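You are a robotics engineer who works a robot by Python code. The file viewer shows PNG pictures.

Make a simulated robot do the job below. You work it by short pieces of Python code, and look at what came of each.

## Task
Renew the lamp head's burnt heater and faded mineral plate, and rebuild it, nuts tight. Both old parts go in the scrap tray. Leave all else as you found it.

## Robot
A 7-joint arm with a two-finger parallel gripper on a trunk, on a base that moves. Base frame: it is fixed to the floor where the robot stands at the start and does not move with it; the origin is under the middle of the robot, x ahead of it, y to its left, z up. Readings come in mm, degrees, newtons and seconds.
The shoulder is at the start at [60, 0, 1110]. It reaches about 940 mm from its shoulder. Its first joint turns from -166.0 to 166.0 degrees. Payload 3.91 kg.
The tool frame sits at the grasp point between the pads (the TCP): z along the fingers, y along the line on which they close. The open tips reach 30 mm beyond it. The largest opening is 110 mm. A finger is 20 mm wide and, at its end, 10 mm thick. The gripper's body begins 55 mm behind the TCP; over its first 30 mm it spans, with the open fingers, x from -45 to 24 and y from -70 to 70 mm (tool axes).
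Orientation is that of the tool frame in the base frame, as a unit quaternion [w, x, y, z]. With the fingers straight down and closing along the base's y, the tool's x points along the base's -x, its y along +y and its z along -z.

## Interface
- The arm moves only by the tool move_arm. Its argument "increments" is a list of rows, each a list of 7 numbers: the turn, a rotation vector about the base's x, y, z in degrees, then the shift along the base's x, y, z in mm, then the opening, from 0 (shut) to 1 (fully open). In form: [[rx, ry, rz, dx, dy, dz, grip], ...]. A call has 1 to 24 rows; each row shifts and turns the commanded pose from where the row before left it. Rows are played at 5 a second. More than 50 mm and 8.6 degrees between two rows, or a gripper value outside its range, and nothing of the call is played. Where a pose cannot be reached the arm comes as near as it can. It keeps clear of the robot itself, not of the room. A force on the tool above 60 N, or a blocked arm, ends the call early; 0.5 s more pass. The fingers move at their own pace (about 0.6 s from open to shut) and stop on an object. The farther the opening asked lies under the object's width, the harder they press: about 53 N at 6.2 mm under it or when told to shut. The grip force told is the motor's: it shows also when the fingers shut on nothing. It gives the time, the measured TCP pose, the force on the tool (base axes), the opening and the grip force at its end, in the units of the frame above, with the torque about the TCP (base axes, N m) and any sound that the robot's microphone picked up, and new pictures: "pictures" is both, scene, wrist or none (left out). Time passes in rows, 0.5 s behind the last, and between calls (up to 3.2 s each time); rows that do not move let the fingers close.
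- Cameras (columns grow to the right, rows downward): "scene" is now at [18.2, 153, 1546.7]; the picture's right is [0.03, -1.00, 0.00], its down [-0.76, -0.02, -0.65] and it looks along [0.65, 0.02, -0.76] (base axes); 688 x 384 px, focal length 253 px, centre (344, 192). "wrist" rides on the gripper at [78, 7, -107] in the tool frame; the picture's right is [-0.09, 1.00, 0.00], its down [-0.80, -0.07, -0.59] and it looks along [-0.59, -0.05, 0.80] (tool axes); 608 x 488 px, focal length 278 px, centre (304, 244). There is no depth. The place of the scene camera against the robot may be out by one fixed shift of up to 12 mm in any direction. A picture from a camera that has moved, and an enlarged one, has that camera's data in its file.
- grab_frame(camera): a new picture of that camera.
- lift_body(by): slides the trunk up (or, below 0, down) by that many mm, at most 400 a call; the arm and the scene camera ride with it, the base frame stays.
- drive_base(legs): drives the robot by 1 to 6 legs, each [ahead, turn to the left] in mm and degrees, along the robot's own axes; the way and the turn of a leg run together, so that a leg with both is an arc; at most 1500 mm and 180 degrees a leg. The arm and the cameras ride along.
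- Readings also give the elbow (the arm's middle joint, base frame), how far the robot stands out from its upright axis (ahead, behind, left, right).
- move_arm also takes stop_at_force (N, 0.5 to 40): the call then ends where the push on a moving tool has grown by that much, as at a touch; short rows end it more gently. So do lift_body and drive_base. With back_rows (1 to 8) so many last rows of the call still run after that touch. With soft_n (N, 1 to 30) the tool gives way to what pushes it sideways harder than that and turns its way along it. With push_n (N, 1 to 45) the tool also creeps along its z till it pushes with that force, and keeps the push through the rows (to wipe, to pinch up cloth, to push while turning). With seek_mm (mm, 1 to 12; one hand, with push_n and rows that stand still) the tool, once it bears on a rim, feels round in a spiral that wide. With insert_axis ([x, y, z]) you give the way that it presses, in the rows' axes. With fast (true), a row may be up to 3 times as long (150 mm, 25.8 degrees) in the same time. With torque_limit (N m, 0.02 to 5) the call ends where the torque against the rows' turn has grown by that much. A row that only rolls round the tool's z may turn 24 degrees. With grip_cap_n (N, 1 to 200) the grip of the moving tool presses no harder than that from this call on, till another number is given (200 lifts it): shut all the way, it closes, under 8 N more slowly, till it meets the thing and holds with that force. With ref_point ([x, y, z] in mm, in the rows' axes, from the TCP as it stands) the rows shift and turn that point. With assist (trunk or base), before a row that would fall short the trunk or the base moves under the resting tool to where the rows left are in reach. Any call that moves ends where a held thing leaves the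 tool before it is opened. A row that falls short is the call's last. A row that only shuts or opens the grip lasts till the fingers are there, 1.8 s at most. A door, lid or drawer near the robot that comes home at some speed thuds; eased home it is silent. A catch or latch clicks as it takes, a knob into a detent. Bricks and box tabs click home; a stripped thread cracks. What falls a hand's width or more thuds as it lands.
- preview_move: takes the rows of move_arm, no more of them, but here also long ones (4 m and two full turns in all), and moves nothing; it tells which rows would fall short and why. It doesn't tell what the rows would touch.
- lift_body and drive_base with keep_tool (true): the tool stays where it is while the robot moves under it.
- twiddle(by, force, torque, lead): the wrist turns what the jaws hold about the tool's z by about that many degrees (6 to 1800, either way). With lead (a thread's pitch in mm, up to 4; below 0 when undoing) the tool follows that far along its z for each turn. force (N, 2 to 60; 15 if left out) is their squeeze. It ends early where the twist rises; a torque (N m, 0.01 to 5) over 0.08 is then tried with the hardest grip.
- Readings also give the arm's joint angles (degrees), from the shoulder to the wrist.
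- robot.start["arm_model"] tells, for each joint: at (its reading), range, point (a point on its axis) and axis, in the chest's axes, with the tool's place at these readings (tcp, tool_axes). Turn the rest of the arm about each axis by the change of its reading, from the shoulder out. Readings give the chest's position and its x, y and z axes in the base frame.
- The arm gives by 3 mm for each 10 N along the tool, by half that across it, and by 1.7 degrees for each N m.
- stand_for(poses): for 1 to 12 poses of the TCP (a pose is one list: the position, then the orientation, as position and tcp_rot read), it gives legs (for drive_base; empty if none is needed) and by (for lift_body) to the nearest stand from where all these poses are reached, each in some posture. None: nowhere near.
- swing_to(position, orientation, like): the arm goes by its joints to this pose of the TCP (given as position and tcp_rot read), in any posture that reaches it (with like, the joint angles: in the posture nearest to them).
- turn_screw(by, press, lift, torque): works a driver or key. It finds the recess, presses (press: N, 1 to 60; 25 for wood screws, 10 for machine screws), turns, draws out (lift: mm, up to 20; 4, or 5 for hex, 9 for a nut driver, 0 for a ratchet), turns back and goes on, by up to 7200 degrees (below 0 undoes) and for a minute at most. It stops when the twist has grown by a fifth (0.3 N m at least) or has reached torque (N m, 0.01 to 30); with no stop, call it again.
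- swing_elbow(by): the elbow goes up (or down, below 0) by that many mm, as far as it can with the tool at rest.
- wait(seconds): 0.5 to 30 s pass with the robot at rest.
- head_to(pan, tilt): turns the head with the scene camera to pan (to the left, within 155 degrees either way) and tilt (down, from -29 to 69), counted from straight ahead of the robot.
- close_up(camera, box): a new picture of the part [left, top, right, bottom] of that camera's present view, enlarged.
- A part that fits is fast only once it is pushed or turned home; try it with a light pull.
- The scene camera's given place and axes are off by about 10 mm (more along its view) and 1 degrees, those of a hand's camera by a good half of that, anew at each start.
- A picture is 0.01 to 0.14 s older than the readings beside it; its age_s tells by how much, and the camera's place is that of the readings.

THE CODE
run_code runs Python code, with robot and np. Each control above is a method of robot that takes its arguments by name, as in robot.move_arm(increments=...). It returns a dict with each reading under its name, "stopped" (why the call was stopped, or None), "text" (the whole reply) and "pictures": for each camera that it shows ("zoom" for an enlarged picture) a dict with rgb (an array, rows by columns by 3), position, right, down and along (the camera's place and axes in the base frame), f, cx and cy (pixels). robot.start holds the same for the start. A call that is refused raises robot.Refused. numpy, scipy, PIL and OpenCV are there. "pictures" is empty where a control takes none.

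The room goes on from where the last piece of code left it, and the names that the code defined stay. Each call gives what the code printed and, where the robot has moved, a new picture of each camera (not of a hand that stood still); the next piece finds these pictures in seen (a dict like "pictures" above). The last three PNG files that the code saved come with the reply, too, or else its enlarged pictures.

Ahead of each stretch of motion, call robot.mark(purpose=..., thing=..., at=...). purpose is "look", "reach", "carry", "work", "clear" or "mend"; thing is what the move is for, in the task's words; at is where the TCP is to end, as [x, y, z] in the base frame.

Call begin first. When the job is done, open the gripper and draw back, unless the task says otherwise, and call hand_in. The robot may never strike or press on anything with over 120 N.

Request:
begin()

```text
The code runs in /workdir/runs/start0.
clock: 0.0
position: [417.1, -223.2, 1125.8]
tcp_rot: [0.0, 0.0, 1.0, -0.001]
force: [-0.1, 0.2, -0.8]
ft_torque: [0.03, 0.0, -0.01]
gripper_width: 110.1
grasp_force: 0.0
joint angles: [17.6, 10.1, -16.2, 111.3, 3.3, 59.0, -35.2]
elbow: [154.4, -41.0, 1477.3]
trunk travel left (down, up): [-555.0, 55.0]
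robot x, y, heading: [-4.0, -0.1, -0.1]
stands out: [474.0, 250.0, 258.0, 293.0]
chest position: [0.4, -0.8, 1110.0]
chest axes: [[1.0, 0.0, 0.0], [0.0, 1.0, 0.0], [0.0, 0.0, 1.0]]
head pan, tilt: [1.8, 49.7]
at 0 s; pictures: scene, wrist
```

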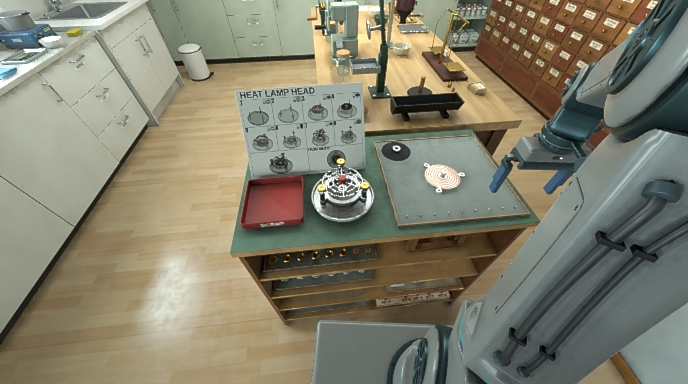

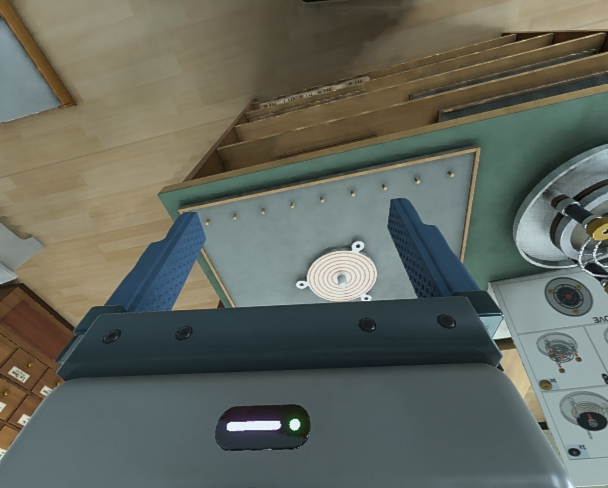

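```python
from PIL import Image
import json
print({k:v for k,v in robot.start.items() if k not in('pictures',)})
for c,p in robot.start['pictures'].items():
    print(c,{k:v for k,v in p.items() if k!='rgb'})
def save(p,name,scale=1):
    im=Image.fromarray(p['rgb'])
    if scale!=1: im=im.resize((int(im.width*scale),int(im.height*scale)),Image.LANCZOS)
    im.save(name)
def cu(cam,box,name,scale=1):
    r=robot.close_up(camera=cam,box=box)
    p=r['pictures']['zoom']
    save(p,name,scale)
    return p
z1=cu('scene',[230,80,370,180],'a.png')
print(z1['rgb'].shape,{k:v for k,v in z1.items() if k!='rgb'})
z2=cu('scene',[290,145,400,230],'b.png')
z3=cu('scene',[370,125,540,235],'c.png')
```

```text
{'stopped': None, 'text': 'clock: 0.0\nposition: [417.1, -223.2, 1125.8]\ntcp_rot: [0.0, 0.0, 1.0, -0.001]\nforce: [-0.1, 0.2, -0.8]\nft_torque: [0.03, 0.0, -0.01]\ngripper_width: 110.1\ngrasp_force: 0.0\njoint angles: [17.6, 10.1, -16.2, 111.3, 3.3, 59.0, -35.2]\nelbow: [154.4, -41.0, 1477.3]\ntrunk travel left (down, up): [-555.0, 55.0]\nrobot x, y, heading: [-4.0, -0.1, -0.1]\nstands out: [474.0, 250.0, 258.0, 293.0]\nchest position: [0.4, -0.8, 1110.0]\nchest axes: [[1.0, 0.0, 0.0], [0.0, 1.0, 0.0], [0.0, 0.0, 1.0]]\nhead pan, tilt: [1.8, 49.7]', 'clock': 0.0, 'position': [417.1, -223.2, 1125.8], 'tcp_rot': [0.0, 0.0, 1.0, -0.001], 'force': [-0.1, 0.2, -0.8], 'ft_torque': [0.03, 0.0, -0.01], 'gripper_width': 110.1, 'grasp_force': 0.0, 'joint angles': [17.6, 10.1, -16.2, 111.3, 3.3, 59.0, -35.2], 'elbow': [154.4, -41.0, 1477.3], 'trunk travel left (down, up)': [-555.0, 55.0], 'robot x, y, heading': [-4.0, -0.1, -0.1], 'stands out': [474.0, 250.0, 258.0, 293.0], 'chest position': [0.4, -0.8, 1110.0], 'chest axes': [[1.0, 0.0, 0.0], [0.0, 1.0, 0.0], [0.0, 0.0, 1.0]], 'head pan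, tilt': [1.8, 49.7], 'arm_model': {'at': [17.56, 10.13, -16.18, 111.26, 3.28, 59.04, -35.2], 'range': [[-164.0, 164.0], [-84.0, 118.0], [-147.0, 147.0], [2.0, 147.0], [-164.0, 164.0], [-115.0, 115.0], [-172.0, 172.0]], 'point': [[60.0, 0.0, -159.9], [60.0, 0.0, 0.1], [79.1, -6.1, 112.3], [154.6, -41.0, 367.8], [250.2, -105.8, 342.5], [417.0, -223.4, 220.1], [417.0, -223.4, 150.1]], 'axis': [[0.0, 0.0, -1.0], [0.3018, 0.9534, 0.0], [0.1677, -0.0531, 0.9844], [0.5513, 0.8328, -0.049], [0.7008, -0.4942, -0.5144], [0.5764, 0.8172, 0.0001], [0.0001, 0.0001, -1.0]], 'slides': [False, False, False, False, False, False, False], 'tcp': [417.0, -223.4, 15.1], 'tool_axes': [[-1.0, -0.0001, -0.0001], [-0.0001, 1.0, 0.0001], [0.0001, 0.0001, -1.0]]}}
scene {'position': array([  18.2,  153. , 1546.7]), 'right': array([ 0.031 , -0.9995,  0.    ]), 'down': array([-0.7629, -0.0236, -0.6461]), 'along': array([ 0.6458,  0.02  , -0.7632]), 'f': 252.7, 'cx': 344.0, 'cy': 192.0, 'age_s': 0.098}
wrist {'position': array([ 339. , -215.8, 1232.1]), 'right': array([8.840e-02, 9.961e-01, 5.000e-04]), 'down': array([ 0.8005, -0.0714,  0.5951]), 'along': array([ 0.5928, -0.0522, -0.8038]), 'f': 278.3, 'cx': 304.0, 'cy': 244.0, 'age_s': 0.109}
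(384, 688, 3) {'position': array([  18.2,  153. , 1546.7]), 'right': array([ 0.031 , -0.9995,  0.    ]), 'down': array([-0.7629, -0.0236, -0.6461]), 'along': array([ 0.6458,  0.02  , -0.7632]), 'f': 970.2, 'cx': 513.0, 'cy': 430.1, 'age_s': 0.098}
at 0 s; pictures: a.png, b.png, c.png
```

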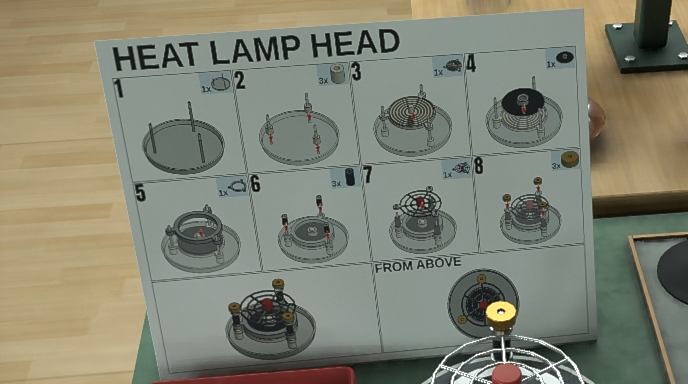

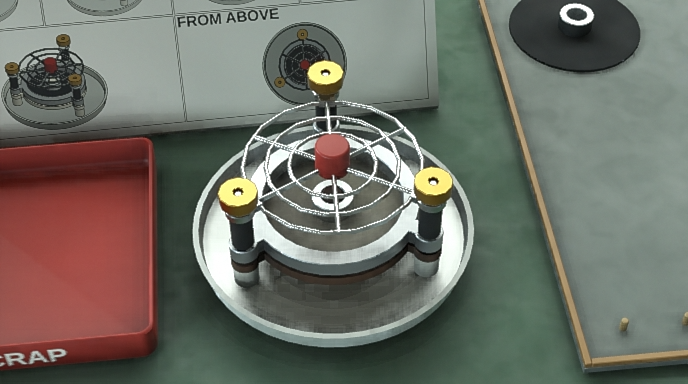

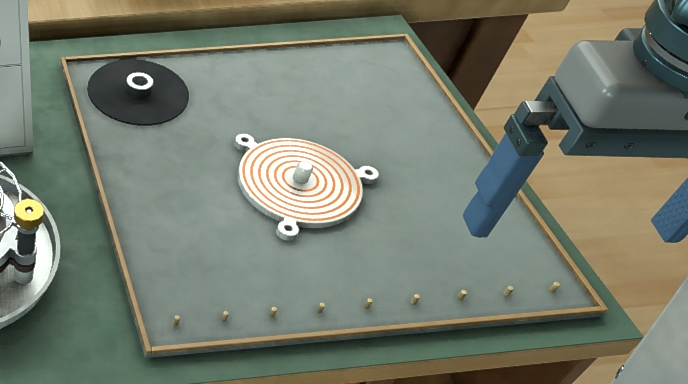

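```python
cu('scene',[236,94,306,133],'a.png',2)
cu('scene',[296,90,366,129],'b.png',2)
cu('scene',[240,120,310,159],'c.png',2)
```

```text
at 0 s; pictures: a.png, b.png, c.png
```

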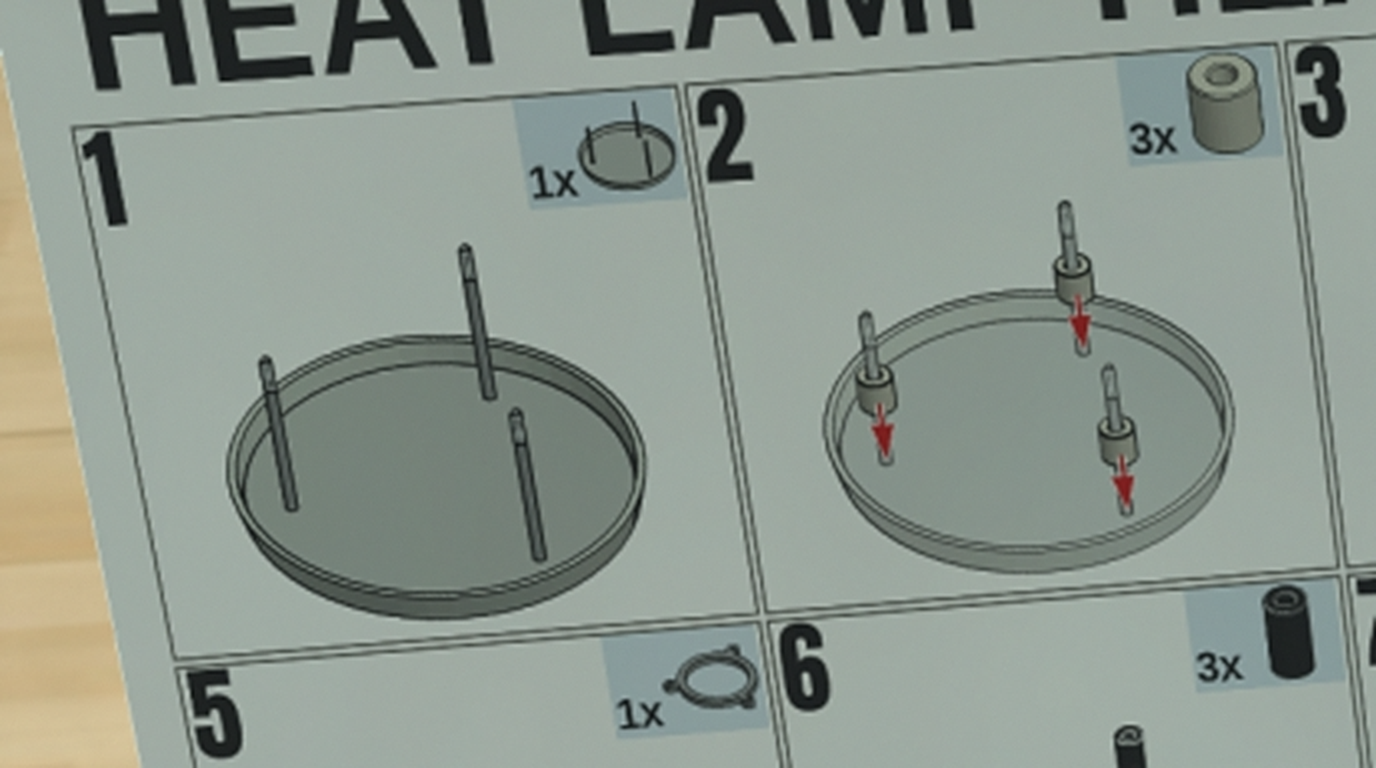

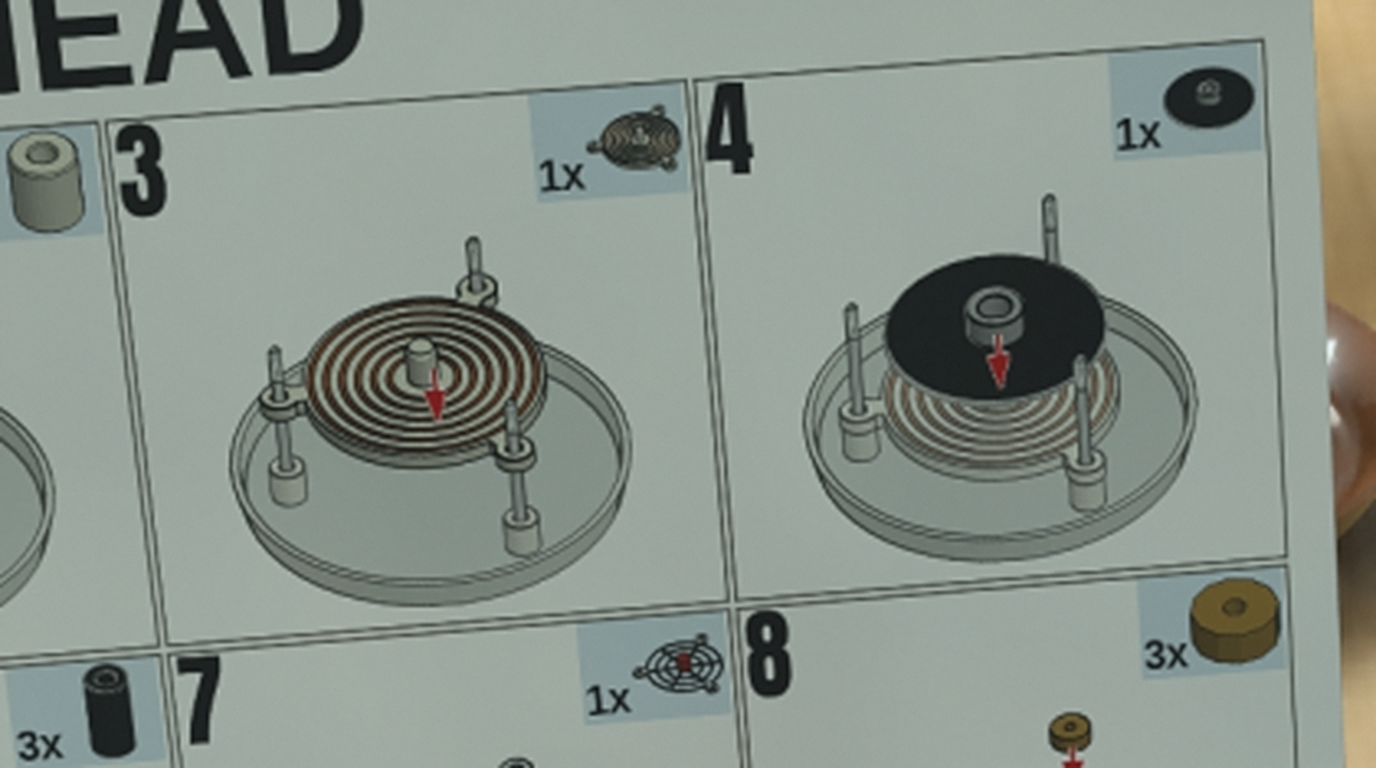

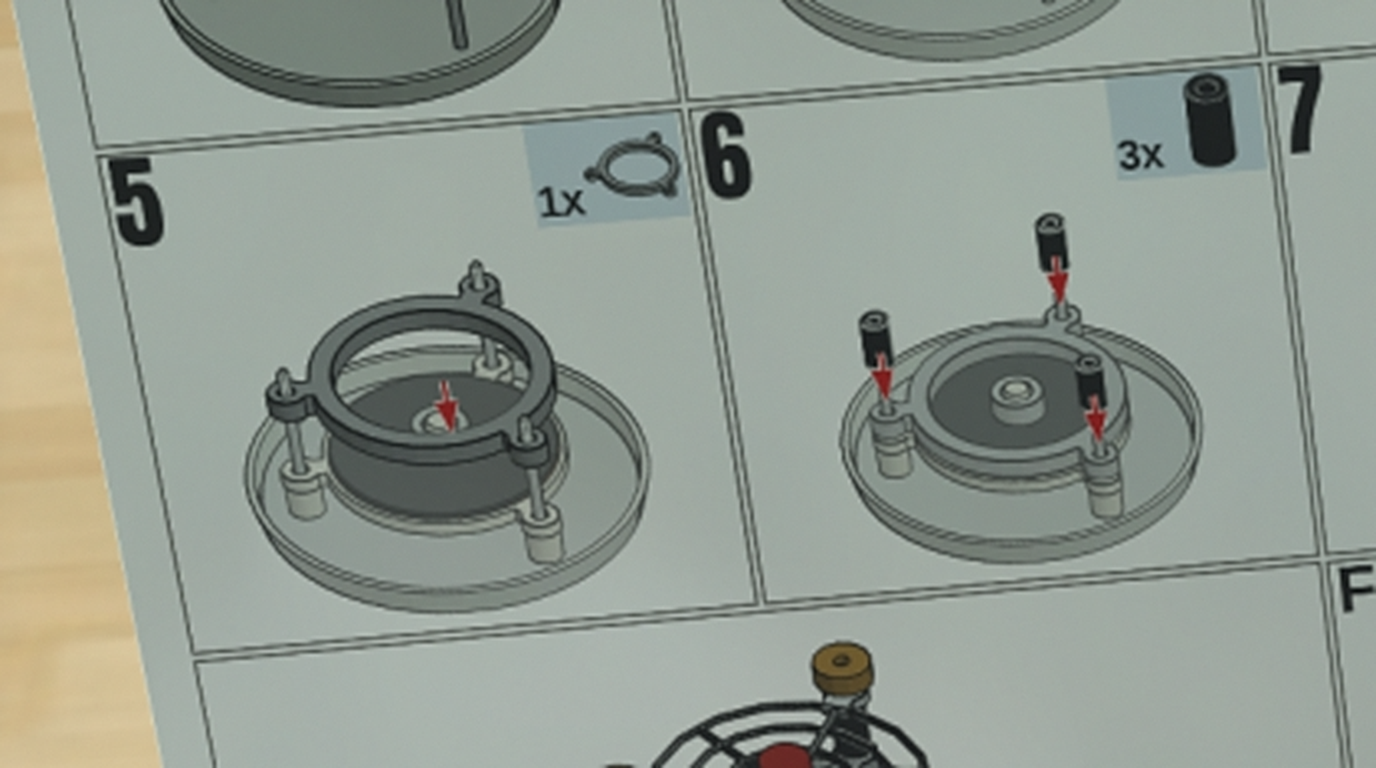

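```python
cu('scene',[298,116,368,155],'a.png',2)
cu('scene',[250,140,368,180],'b.png',2)
cu('scene',[305,153,381,225],'c.png',2)
```

```text
at 0 s; pictures: a.png, b.png, c.png
```

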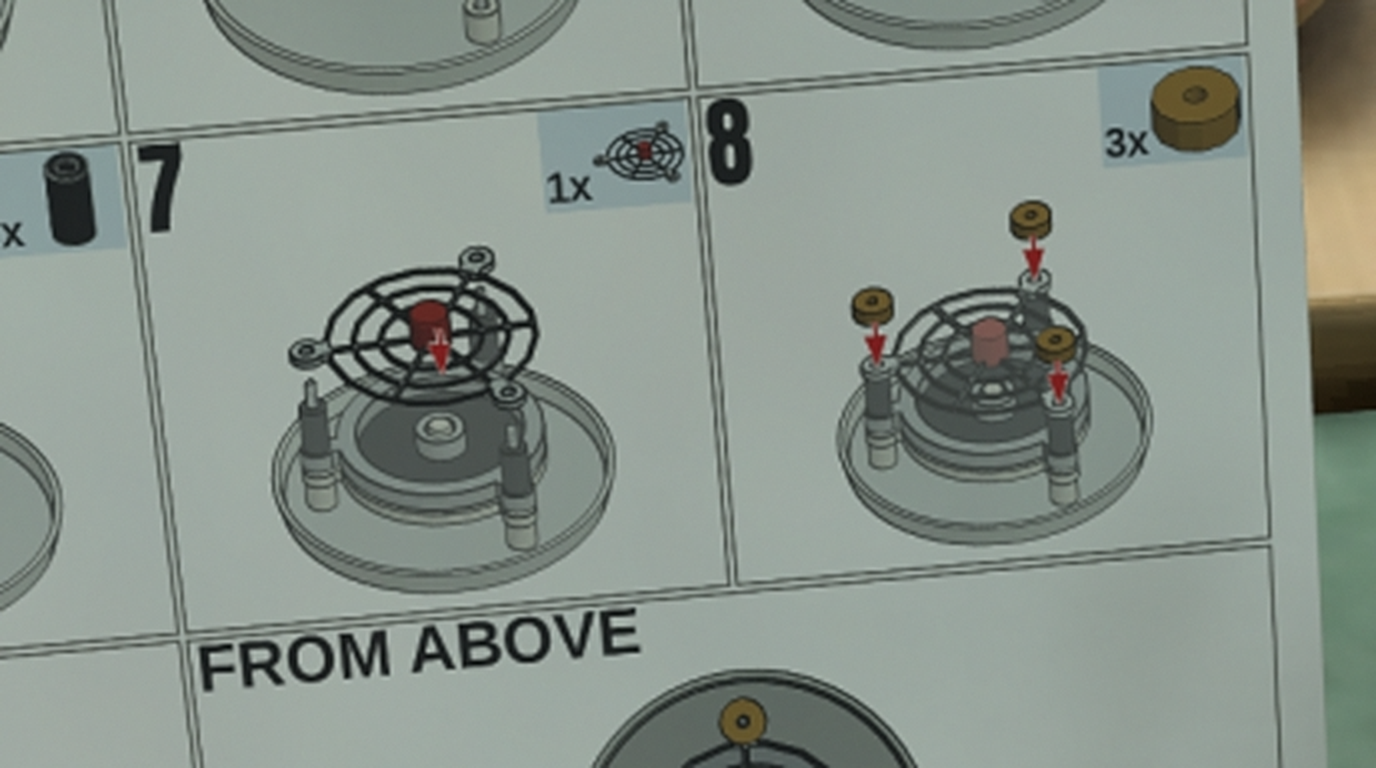

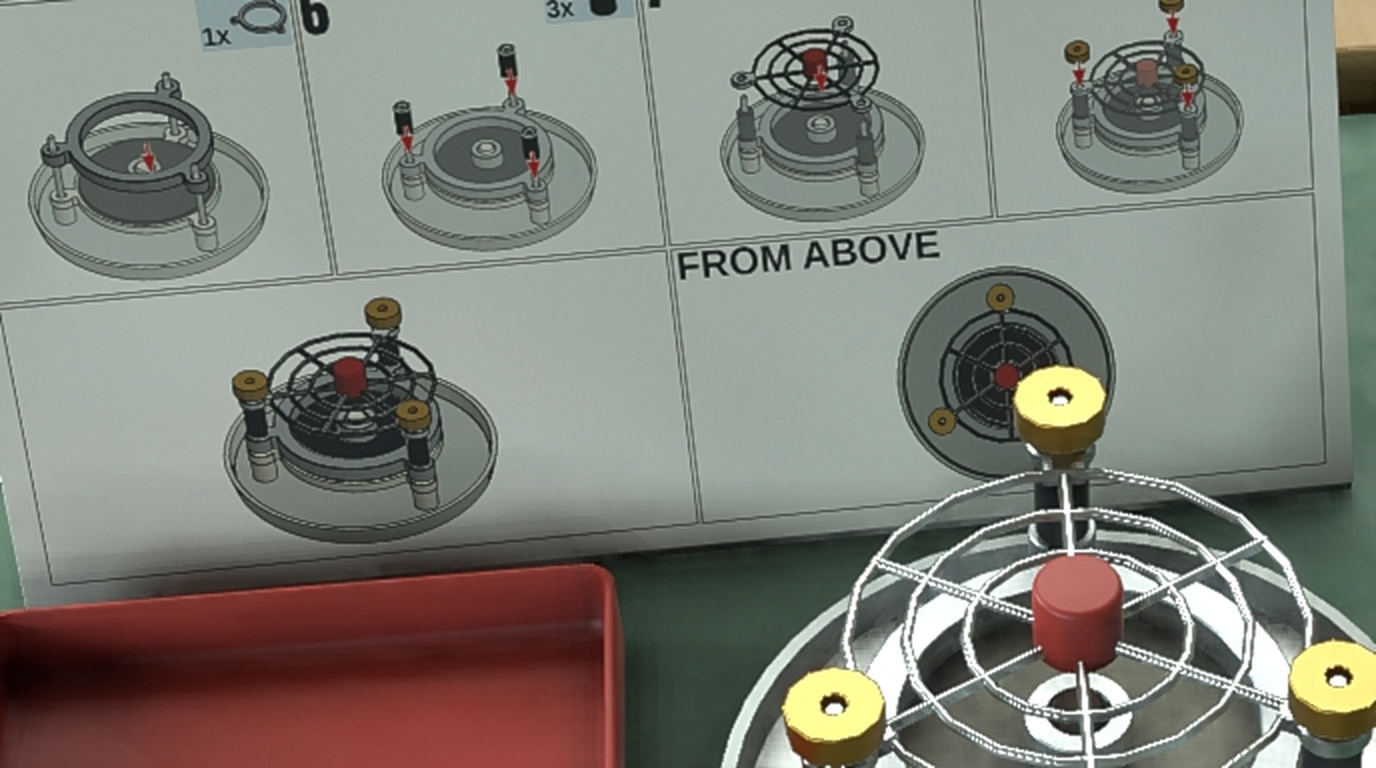

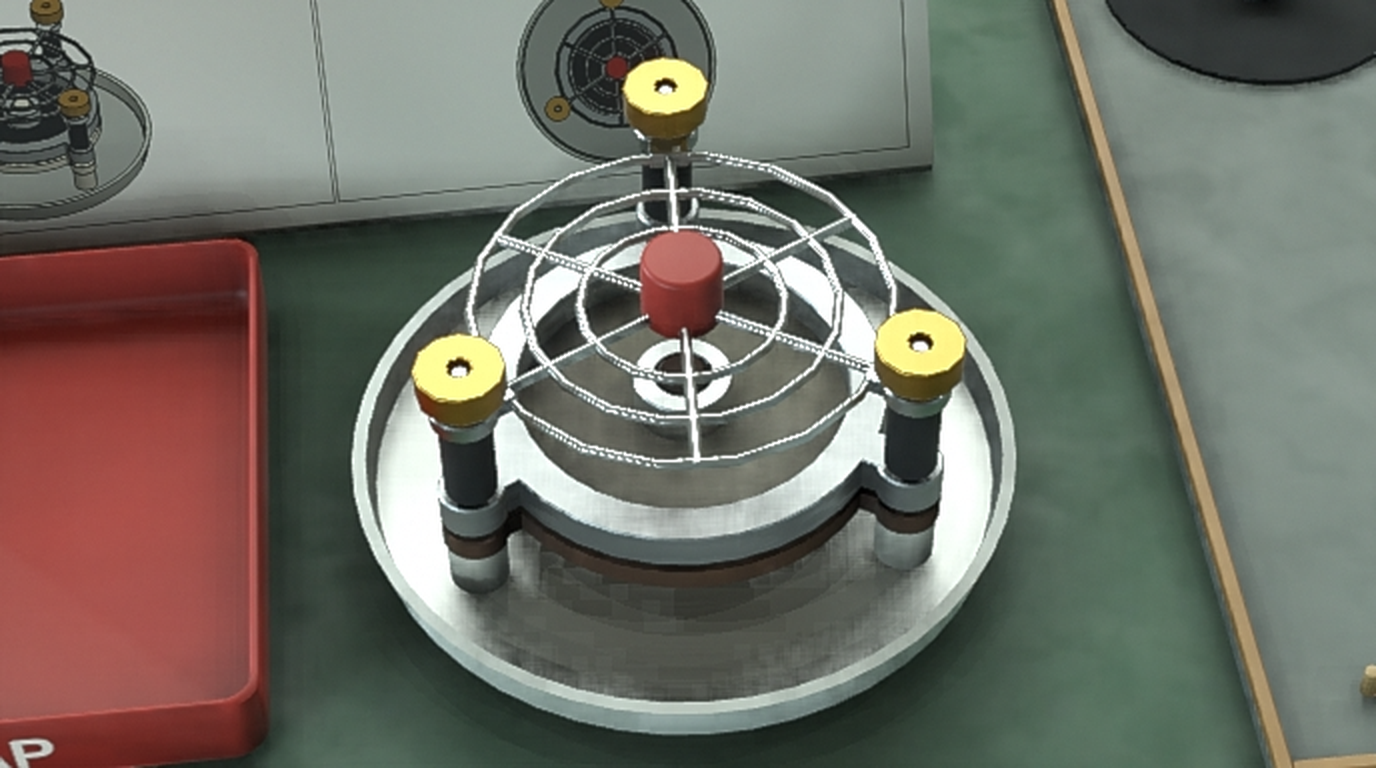

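```python
w1=cu('wrist',[280,220,400,316],'a.png',2)
w2=cu('wrist',[490,130,608,280],'b.png',2)
w3=cu('wrist',[160,110,500,260],'c.png',2)
for w in (w1,w2,w3): print({k:v for k,v in w.items() if k!='rgb'})
```

```text
{'position': array([ 339. , -215.8, 1232.1]), 'right': array([8.840e-02, 9.961e-01, 5.000e-04]), 'down': array([ 0.8005, -0.0714,  0.5951]), 'along': array([ 0.5928, -0.0522, -0.8038]), 'f': 1410.3, 'cx': 121.6, 'cy': 122.4, 'age_s': 0.109}
{'position': array([ 339. , -215.8, 1232.1]), 'right': array([8.840e-02, 9.961e-01, 5.000e-04]), 'down': array([ 0.8005, -0.0714,  0.5951]), 'along': array([ 0.5928, -0.0522, -0.8038]), 'f': 905.5, 'cx': -381.0, 'cy': 370.9, 'age_s': 0.109}
{'position': array([ 339. , -215.8, 1232.1]), 'right': array([8.840e-02, 9.961e-01, 5.000e-04]), 'down': array([ 0.8005, -0.0714,  0.5951]), 'along': array([ 0.5928, -0.0522, -0.8038]), 'f': 497.7, 'cx': 257.5, 'cy': 349.5, 'age_s': 0.109}
at 0 s; pictures: a.png, b.png, c.png
```

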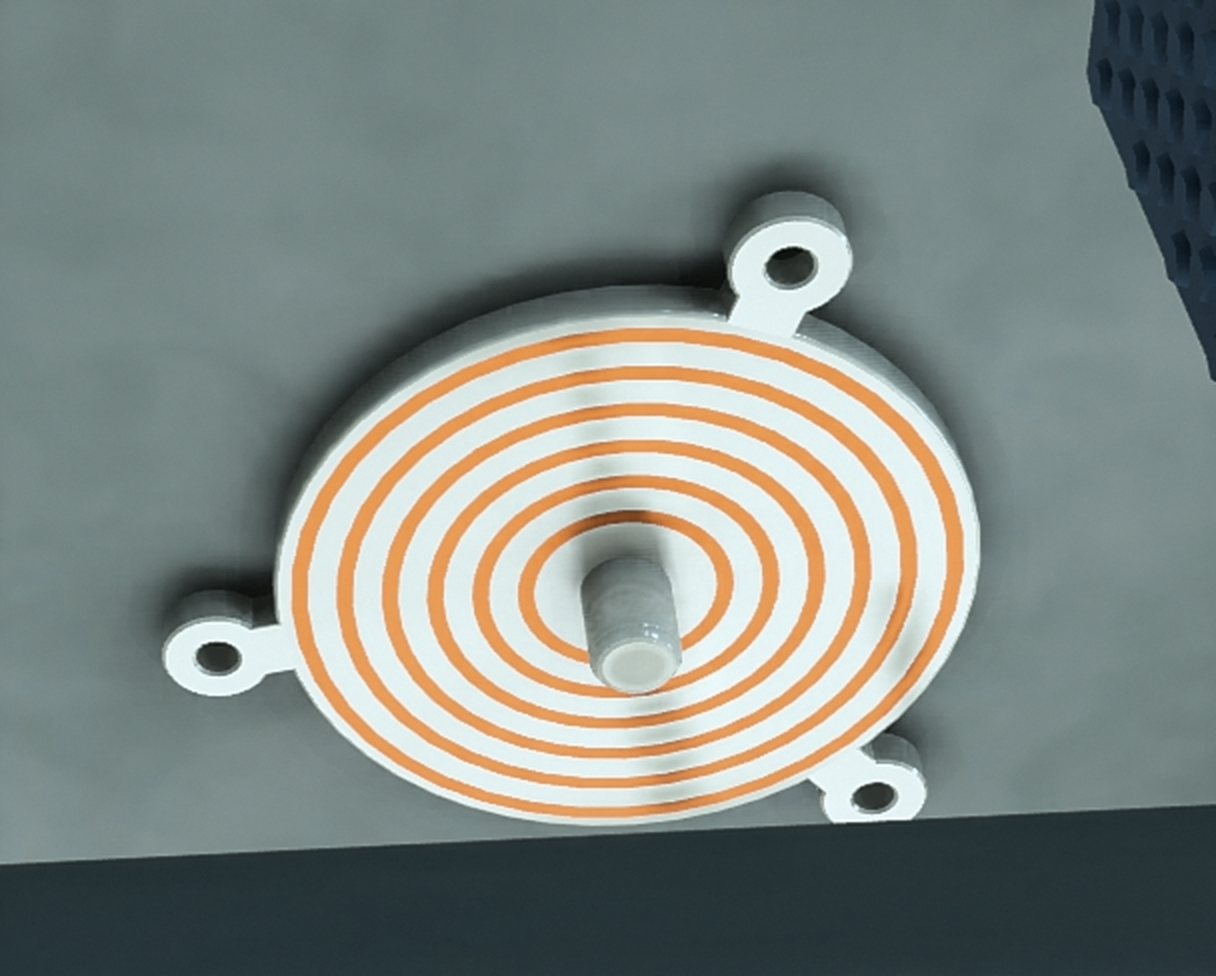

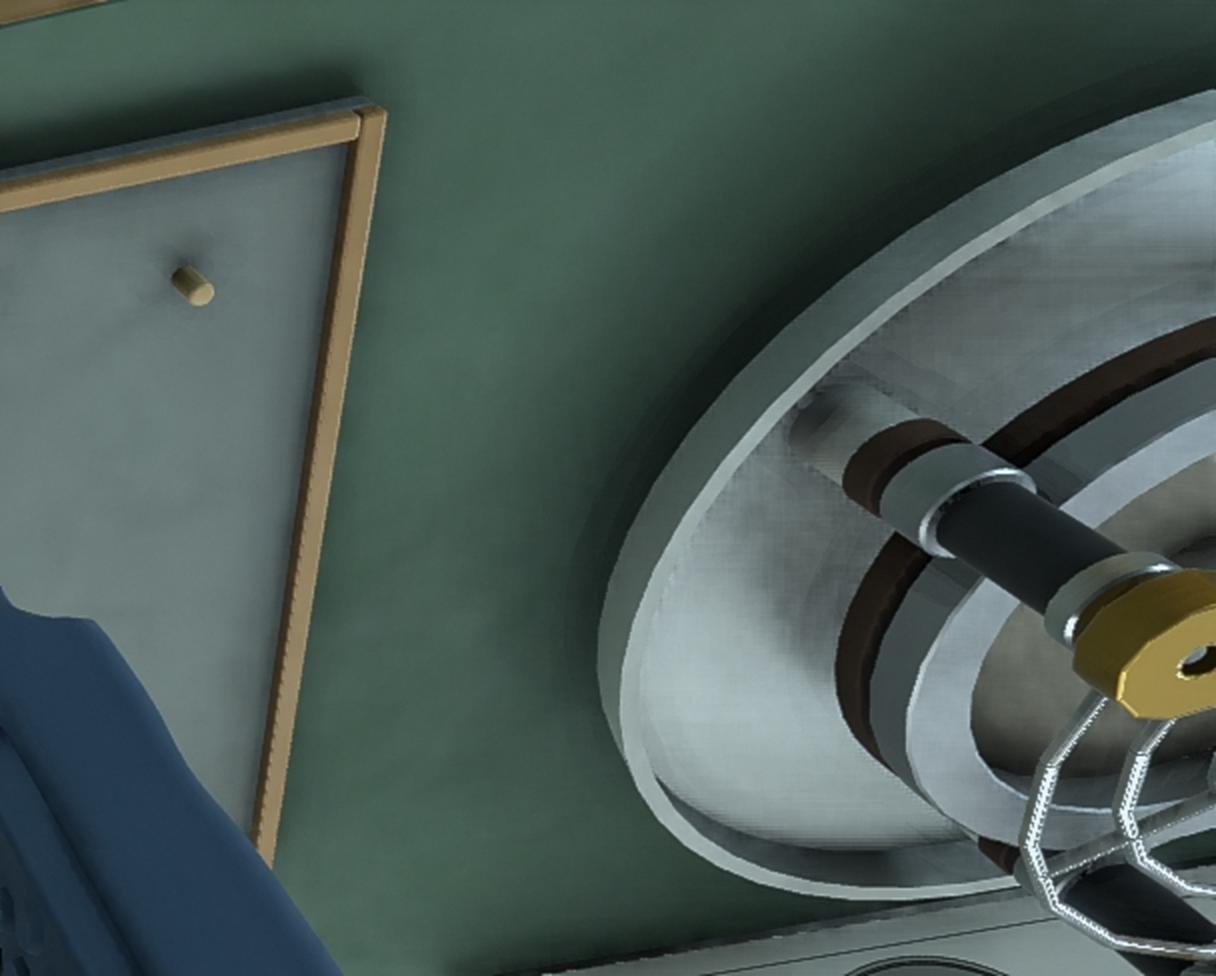

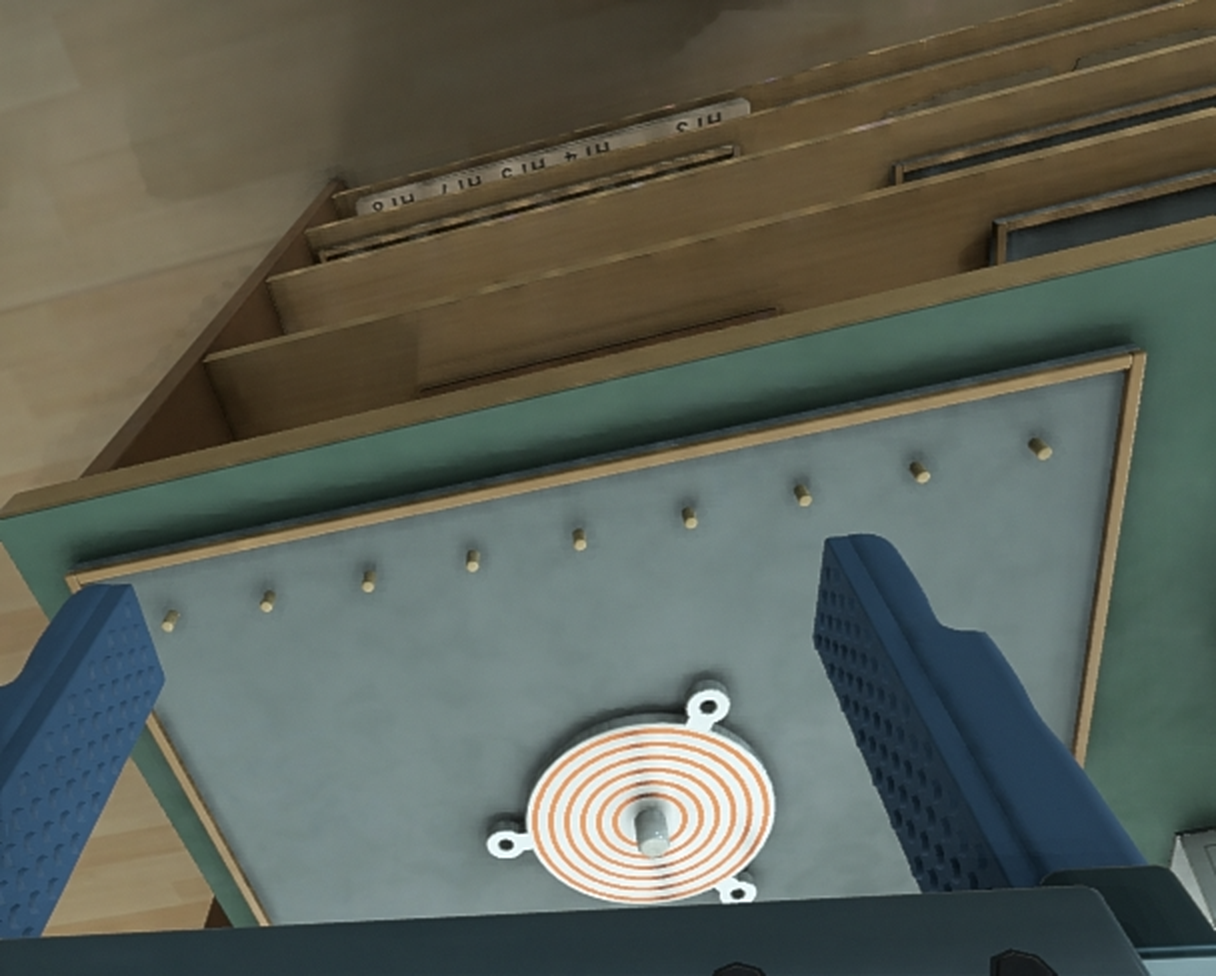

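```python
from scipy.spatial.transform import Rotation as Rot
def ray(p,u,v,s=1):
    u=(u+0.5)/s-0.5 if False else u/s; v=v/s
    d=p['along']+p['right']*(u-p['cx'])/p['f']+p['down']*(v-p['cy'])/p['f']
    return np.array(p['position'],float),d/np.linalg.norm(d)
def tri(rays):
    A=np.zeros((3,3));b=np.zeros(3)
    for o,d in rays:
        M=np.eye(3)-np.outer(d,d);A+=M;b+=M@o
    x=np.linalg.solve(A,b)
    return x,[round(float(np.linalg.norm((np.eye(3)-np.outer(d,d))@(x-o))),2) for o,d in rays]
def onz(r,z):
    o,d=r;return o+d*(z-o[2])/d[2]
def proj(p,X,s=1):
    d=np.array(X)-p['position'];z=d@p['along']
    return np.array([p['cx']+p['f']*(d@p['right'])/z,p['cy']+p['f']*(d@p['down'])/z])*s
s1=cu('scene',[412,157,476,198],'a.png',2)
s2=cu('scene',[385,190,535,232],'b.png',2)
s3=cu('scene',[370,134,434,170],'c.png',2)
s4=robot.close_up(camera='scene',box=[305,153,381,225])['pictures']['zoom']
```

```text
at 0 s; pictures: a.png, b.png, c.png
```

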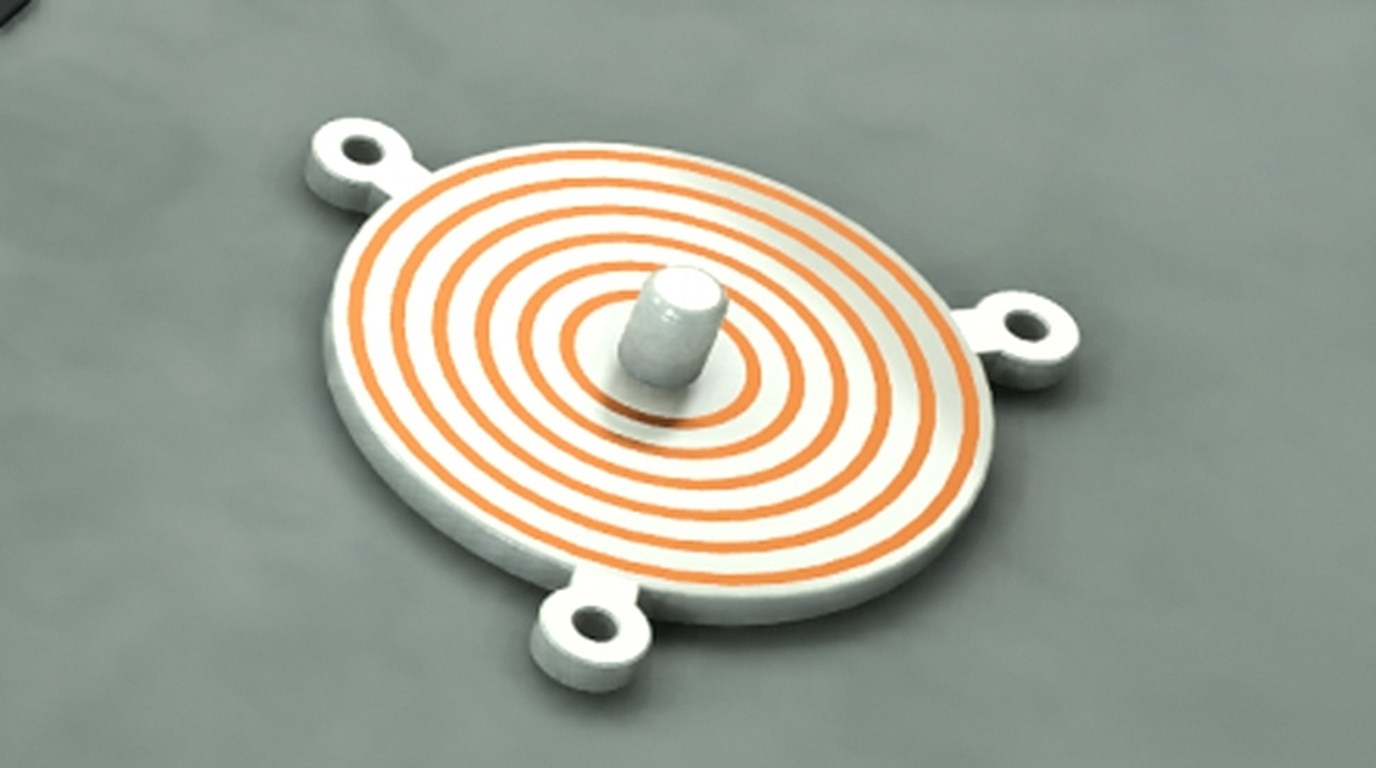

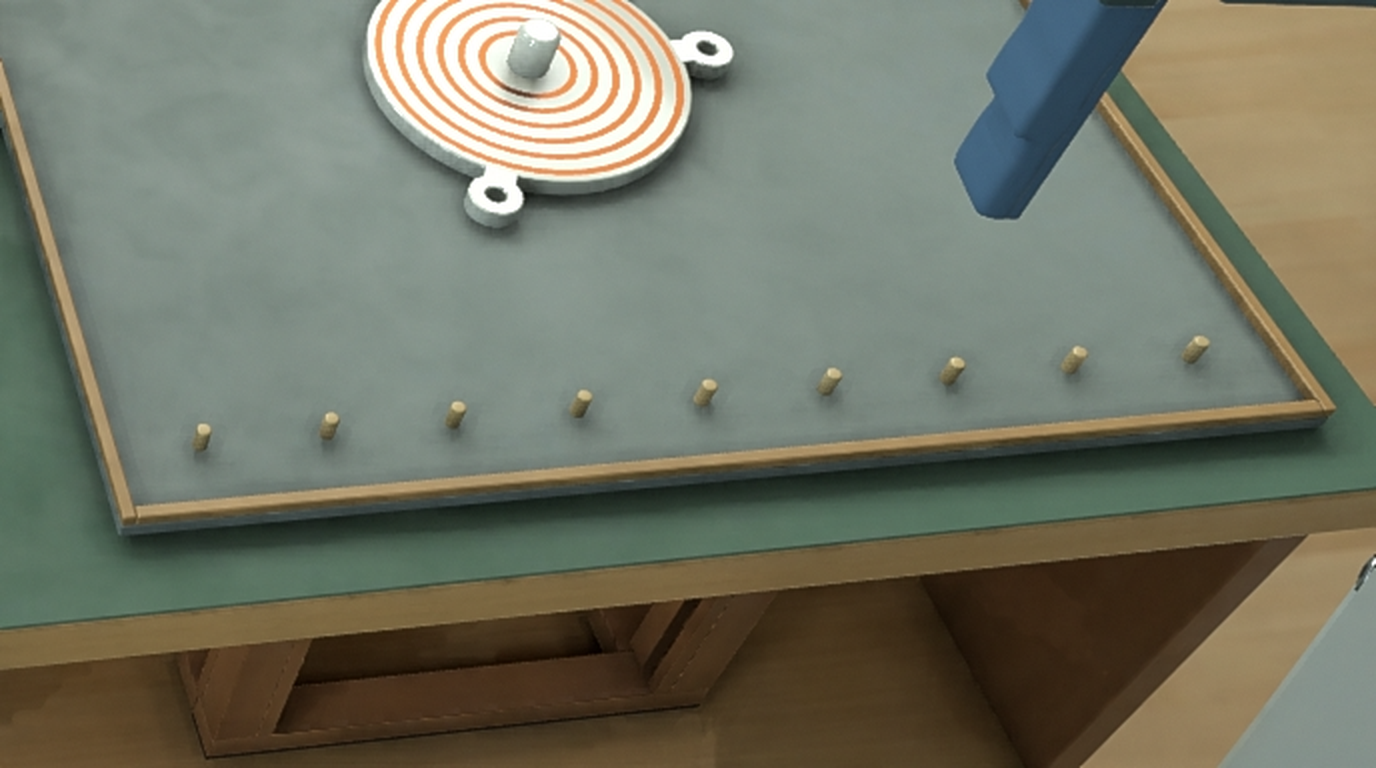

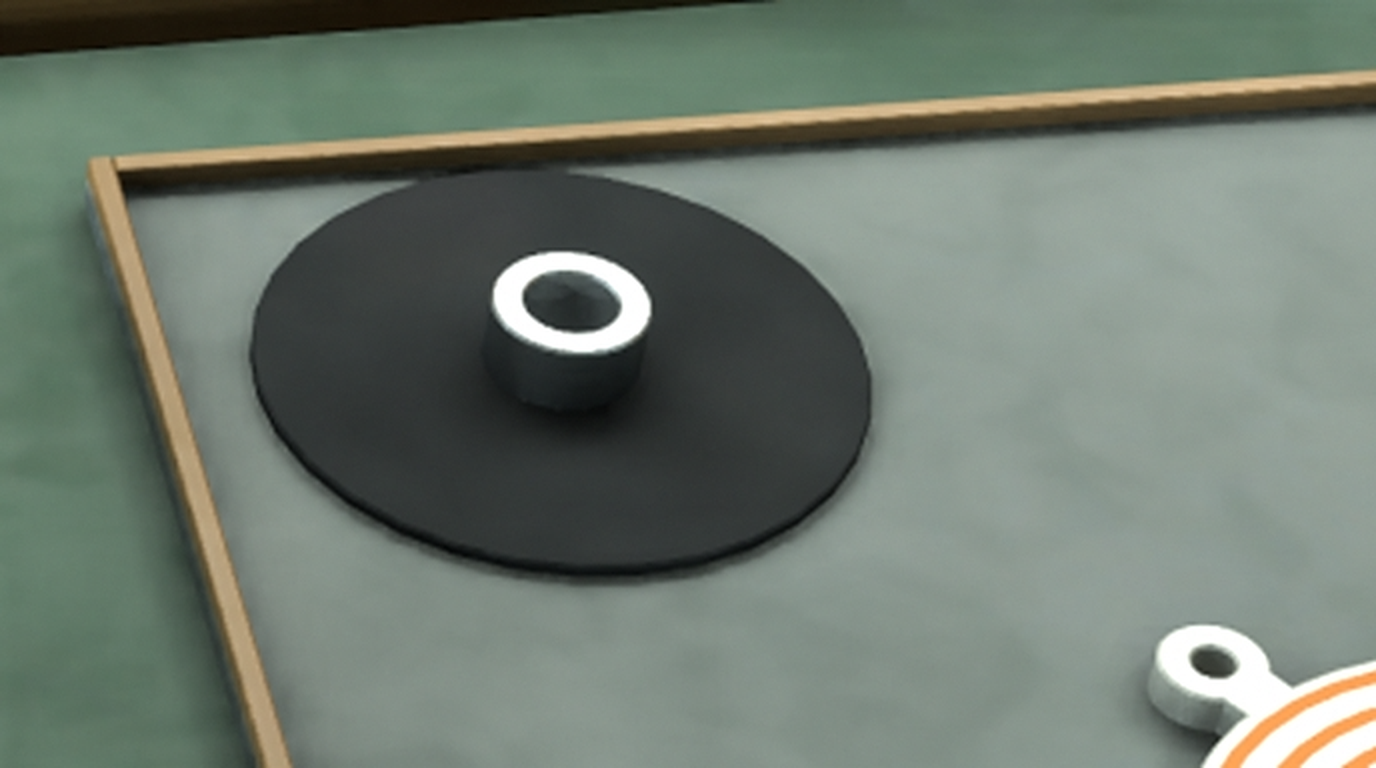

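```python
np.set_printoptions(precision=2,suppress=True,linewidth=150)
pairs={'hA':((595,624),(791,265)),'hB':((1026,324),(217,657)),'hC':((362,150),(873,796)),'hpin':((690,288),(636,665))}
P={}
for k,(a,b) in pairs.items():
    P[k],e=tri([ray(s1,*a,2),ray(w1,*b,2)]);print(k,P[k],e)
sp=[(203,430),(331,418),(457,407),(584,396),(709,385),(833,374),(956,363),(1078,352),(1200,342)]
wp=[(1043,452),(921,475),(804,498),(690,521),(579,543),(472,564),(368,585),(266,605),(168,625)]
for i,(a,b) in enumerate(zip(sp,wp)):
    P['peg%d'%i],e=tri([ray(s2,*a,2),ray(w3,*b,2)]);print(i,P['peg%d'%i],e)
print(tri([ray(s4,920,344,2),ray(w2,1198,660,2)]))
for a,b in (('hA','hB'),('hB','hC'),('hA','hC')): print(np.linalg.norm(P[a]-P[b]))
```

```text
hA [ 598.37 -156.29  888.51] [4.2, 4.2]
hB [ 664.02 -248.93  900.27] [2.25, 2.25]
hC [ 723.1  -137.35  885.98] [2.07, 2.07]
hpin [ 661.65 -181.81  910.37] [2.3, 2.3]
0 [497.07 -34.71 877.33] [6.07, 6.07]
1 [501.27 -79.5  880.15] [5.8, 5.8]
2 [ 505.15 -123.29  883.35] [5.89, 5.89]
3 [ 508.36 -166.7   887.79] [6.17, 6.17]
4 [ 511.41 -209.12  892.18] [6.37, 6.37]
5 [ 513.45 -250.06  897.87] [6.6, 6.6]
6 [ 514.96 -289.56  904.37] [7.01, 7.01]
7 [ 516.01 -327.78  911.15] [7.36, 7.36]
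8 [ 515.51 -363.35  919.86] [8.24, 8.24]
(array([540.03, 105.52, 970.23]), [3.75, 3.75])
114.1618557953307
127.06501054922491
126.18612646929532
at 0 s; pictures: none, as the robot has not moved
```

```python
S0=robot.start['pictures']['scene']
zt=866
for n,(u,v) in {'card BL':(168-8,383),'card BR':(596,341)}.items(): print(n,onz(ray(z1,u,v),zt))
BL=onz(ray(z1,160,383),zt);BR=onz(ray(z1,596,341),zt);W=np.linalg.norm(BL-BR)
for z in range(1000,1200,20):
    a=onz(ray(z1,95,41),z);b=onz(ray(z1,584,9),z);print(z,a,b,round(np.linalg.norm(a-b),1),round(W,1))
for z in (955,960,965,970):
    N=[onz(ray(s4,u,v,2),z) for u,v in ((920,343),(459,369),(665,87))]
    print(z,N,[round(np.linalg.norm(N[i]-N[i-1]),1) for i in range(3)])
for z in (875,880,885):
    N=[onz(ray(s1,*pairs[k][0],2),z) for k in ('hA','hB','hC')]
    print(z,N,[round(np.linalg.norm(N[i]-N[i-1]),1) for i in range(3)])
    N=[onz(ray(w1,*pairs[k][1],2),z) for k in ('hA','hB','hC')]
    print(z,N,[round(np.linalg.norm(N[i]-N[i-1]),1) for i in range(3)])
print([onz(ray(s2,*a,2),880) for a in sp])
print([onz(ray(w3,*a,2),880) for a in wp])
t1=cu('scene',[228,165,318,235],'a.png',2)
print('plate',onz(ray(s3,572,301,2),890))
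w4=cu('wrist',[150,190,250,290],'b.png',2)
w5=cu('wrist',[360,180,460,280],'c.png',2)
```

```text
card BL [642.83 510.92 866.  ]
card BR [713.07  91.75 866.  ]
1000 [1035.95  651.99 1000.  ] [1127.06  104.42 1000.  ] 555.1 425.0
1020 [ 998.71  633.73 1020.  ] [1086.49  106.2  1020.  ] 534.8 425.0
1040 [ 961.48  615.48 1040.  ] [1045.93  107.97 1040.  ] 514.5 425.0
1060 [ 924.25  597.22 1060.  ] [1005.36  109.75 1060.  ] 494.2 425.0
1080 [ 887.02  578.97 1080.  ] [ 964.8   111.53 1080.  ] 473.9 425.0
1100 [ 849.79  560.72 1100.  ] [ 924.23  113.3  1100.  ] 453.6 425.0
1120 [ 812.55  542.46 1120.  ] [ 883.67  115.08 1120.  ] 433.3 425.0
1140 [ 775.32  524.21 1140.  ] [ 843.1   116.86 1140.  ] 412.9 425.0
1160 [ 738.09  505.95 1160.  ] [ 802.54  118.64 1160.  ] 392.6 425.0
1180 [ 700.86  487.7  1180.  ] [ 761.97  120.41 1180.  ] 372.3 425.0
955 [array([549.05, 104.22, 955.  ]), array([534.68, 238.99, 955.  ]), array([656.78, 183.56, 955.  ])] [np.float64(133.8), np.float64(135.5), np.float64(134.1)]
960 [array([544.56, 104.64, 960.  ]), array([530.32, 238.26, 960.  ]), array([651.39, 183.3 , 960.  ])] [np.float64(132.7), np.float64(134.4), np.float64(133.0)]
965 [array([540.08, 105.05, 965.  ]), array([525.96, 237.53, 965.  ]), array([645.99, 183.04, 965.  ])] [np.float64(131.5), np.float64(133.2), np.float64(131.8)]
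970 [array([535.59, 105.46, 970.  ]), array([521.59, 236.81, 970.  ]), array([640.59, 182.78, 970.  ])] [np.float64(130.4), np.float64(132.1), np.float64(130.7)]
875 [array([ 604.64, -161.92,  875.  ]), array([ 685.97, -263.64,  875.  ]), array([ 731.76, -141.37,  875.  ])] [np.float64(128.8), np.float64(130.2), np.float64(130.6)]
875 [array([ 614.03, -152.93,  875.  ]), array([ 692.18, -251.61,  875.  ]), array([ 738.48, -134.62,  875.  ])] [np.float64(125.8), np.float64(125.9), np.float64(125.8)]
880 [array([ 600.27, -159.57,  880.  ]), array([ 681.  , -260.54,  880.  ]), array([ 726.44, -139.18,  880.  ])] [np.float64(127.8), np.float64(129.3), np.float64(129.6)]
880 [array([ 610.18, -153.81,  880.  ]), array([ 687.23, -251.11,  880.  ]), array([ 732.89, -135.76,  880.  ])] [np.float64(124.0), np.float64(124.1), np.float64(124.1)]
885 [array([ 595.9 , -157.23,  885.  ]), array([ 676.03, -257.44,  885.  ]), array([ 721.13, -136.99,  885.  ])] [np.float64(126.9), np.float64(128.3), np.float64(128.6)]
885 [array([ 606.32, -154.69,  885.  ]), array([ 682.29, -250.61,  885.  ]), array([ 727.29, -136.9 ,  885.  ])] [np.float64(122.3), np.float64(122.4), np.float64(122.3)]
[array([488.01, -34.59, 880.  ]), array([494.52, -80.06, 880.  ]), array([ 500.63, -125.12,  880.  ]), array([ 506.8 , -170.87,  880.  ]), array([ 512.99, -216.26,  880.  ]), array([ 519.21, -261.63,  880.  ]), array([ 525.47, -307.  ,  880.  ]), array([ 531.77, -352.35,  880.  ]), array([ 537.67, -397.86,  880.  ])]
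[array([502.26, -32.98, 880.  ]), array([507.52, -76.78, 880.  ]), array([ 513.11, -119.97,  880.  ]), array([ 518.97, -163.31,  880.  ]), array([ 524.67, -206.76,  880.  ]), array([ 530.24, -249.85,  880.  ]), array([ 536.07, -292.97,  880.  ]), array([ 541.67, -336.41,  880.  ]), array([ 547.58, -379.41,  880.  ])]
plate [809.91 -32.46 890.  ]
at 0 s; pictures: a.png, b.png, c.png
```

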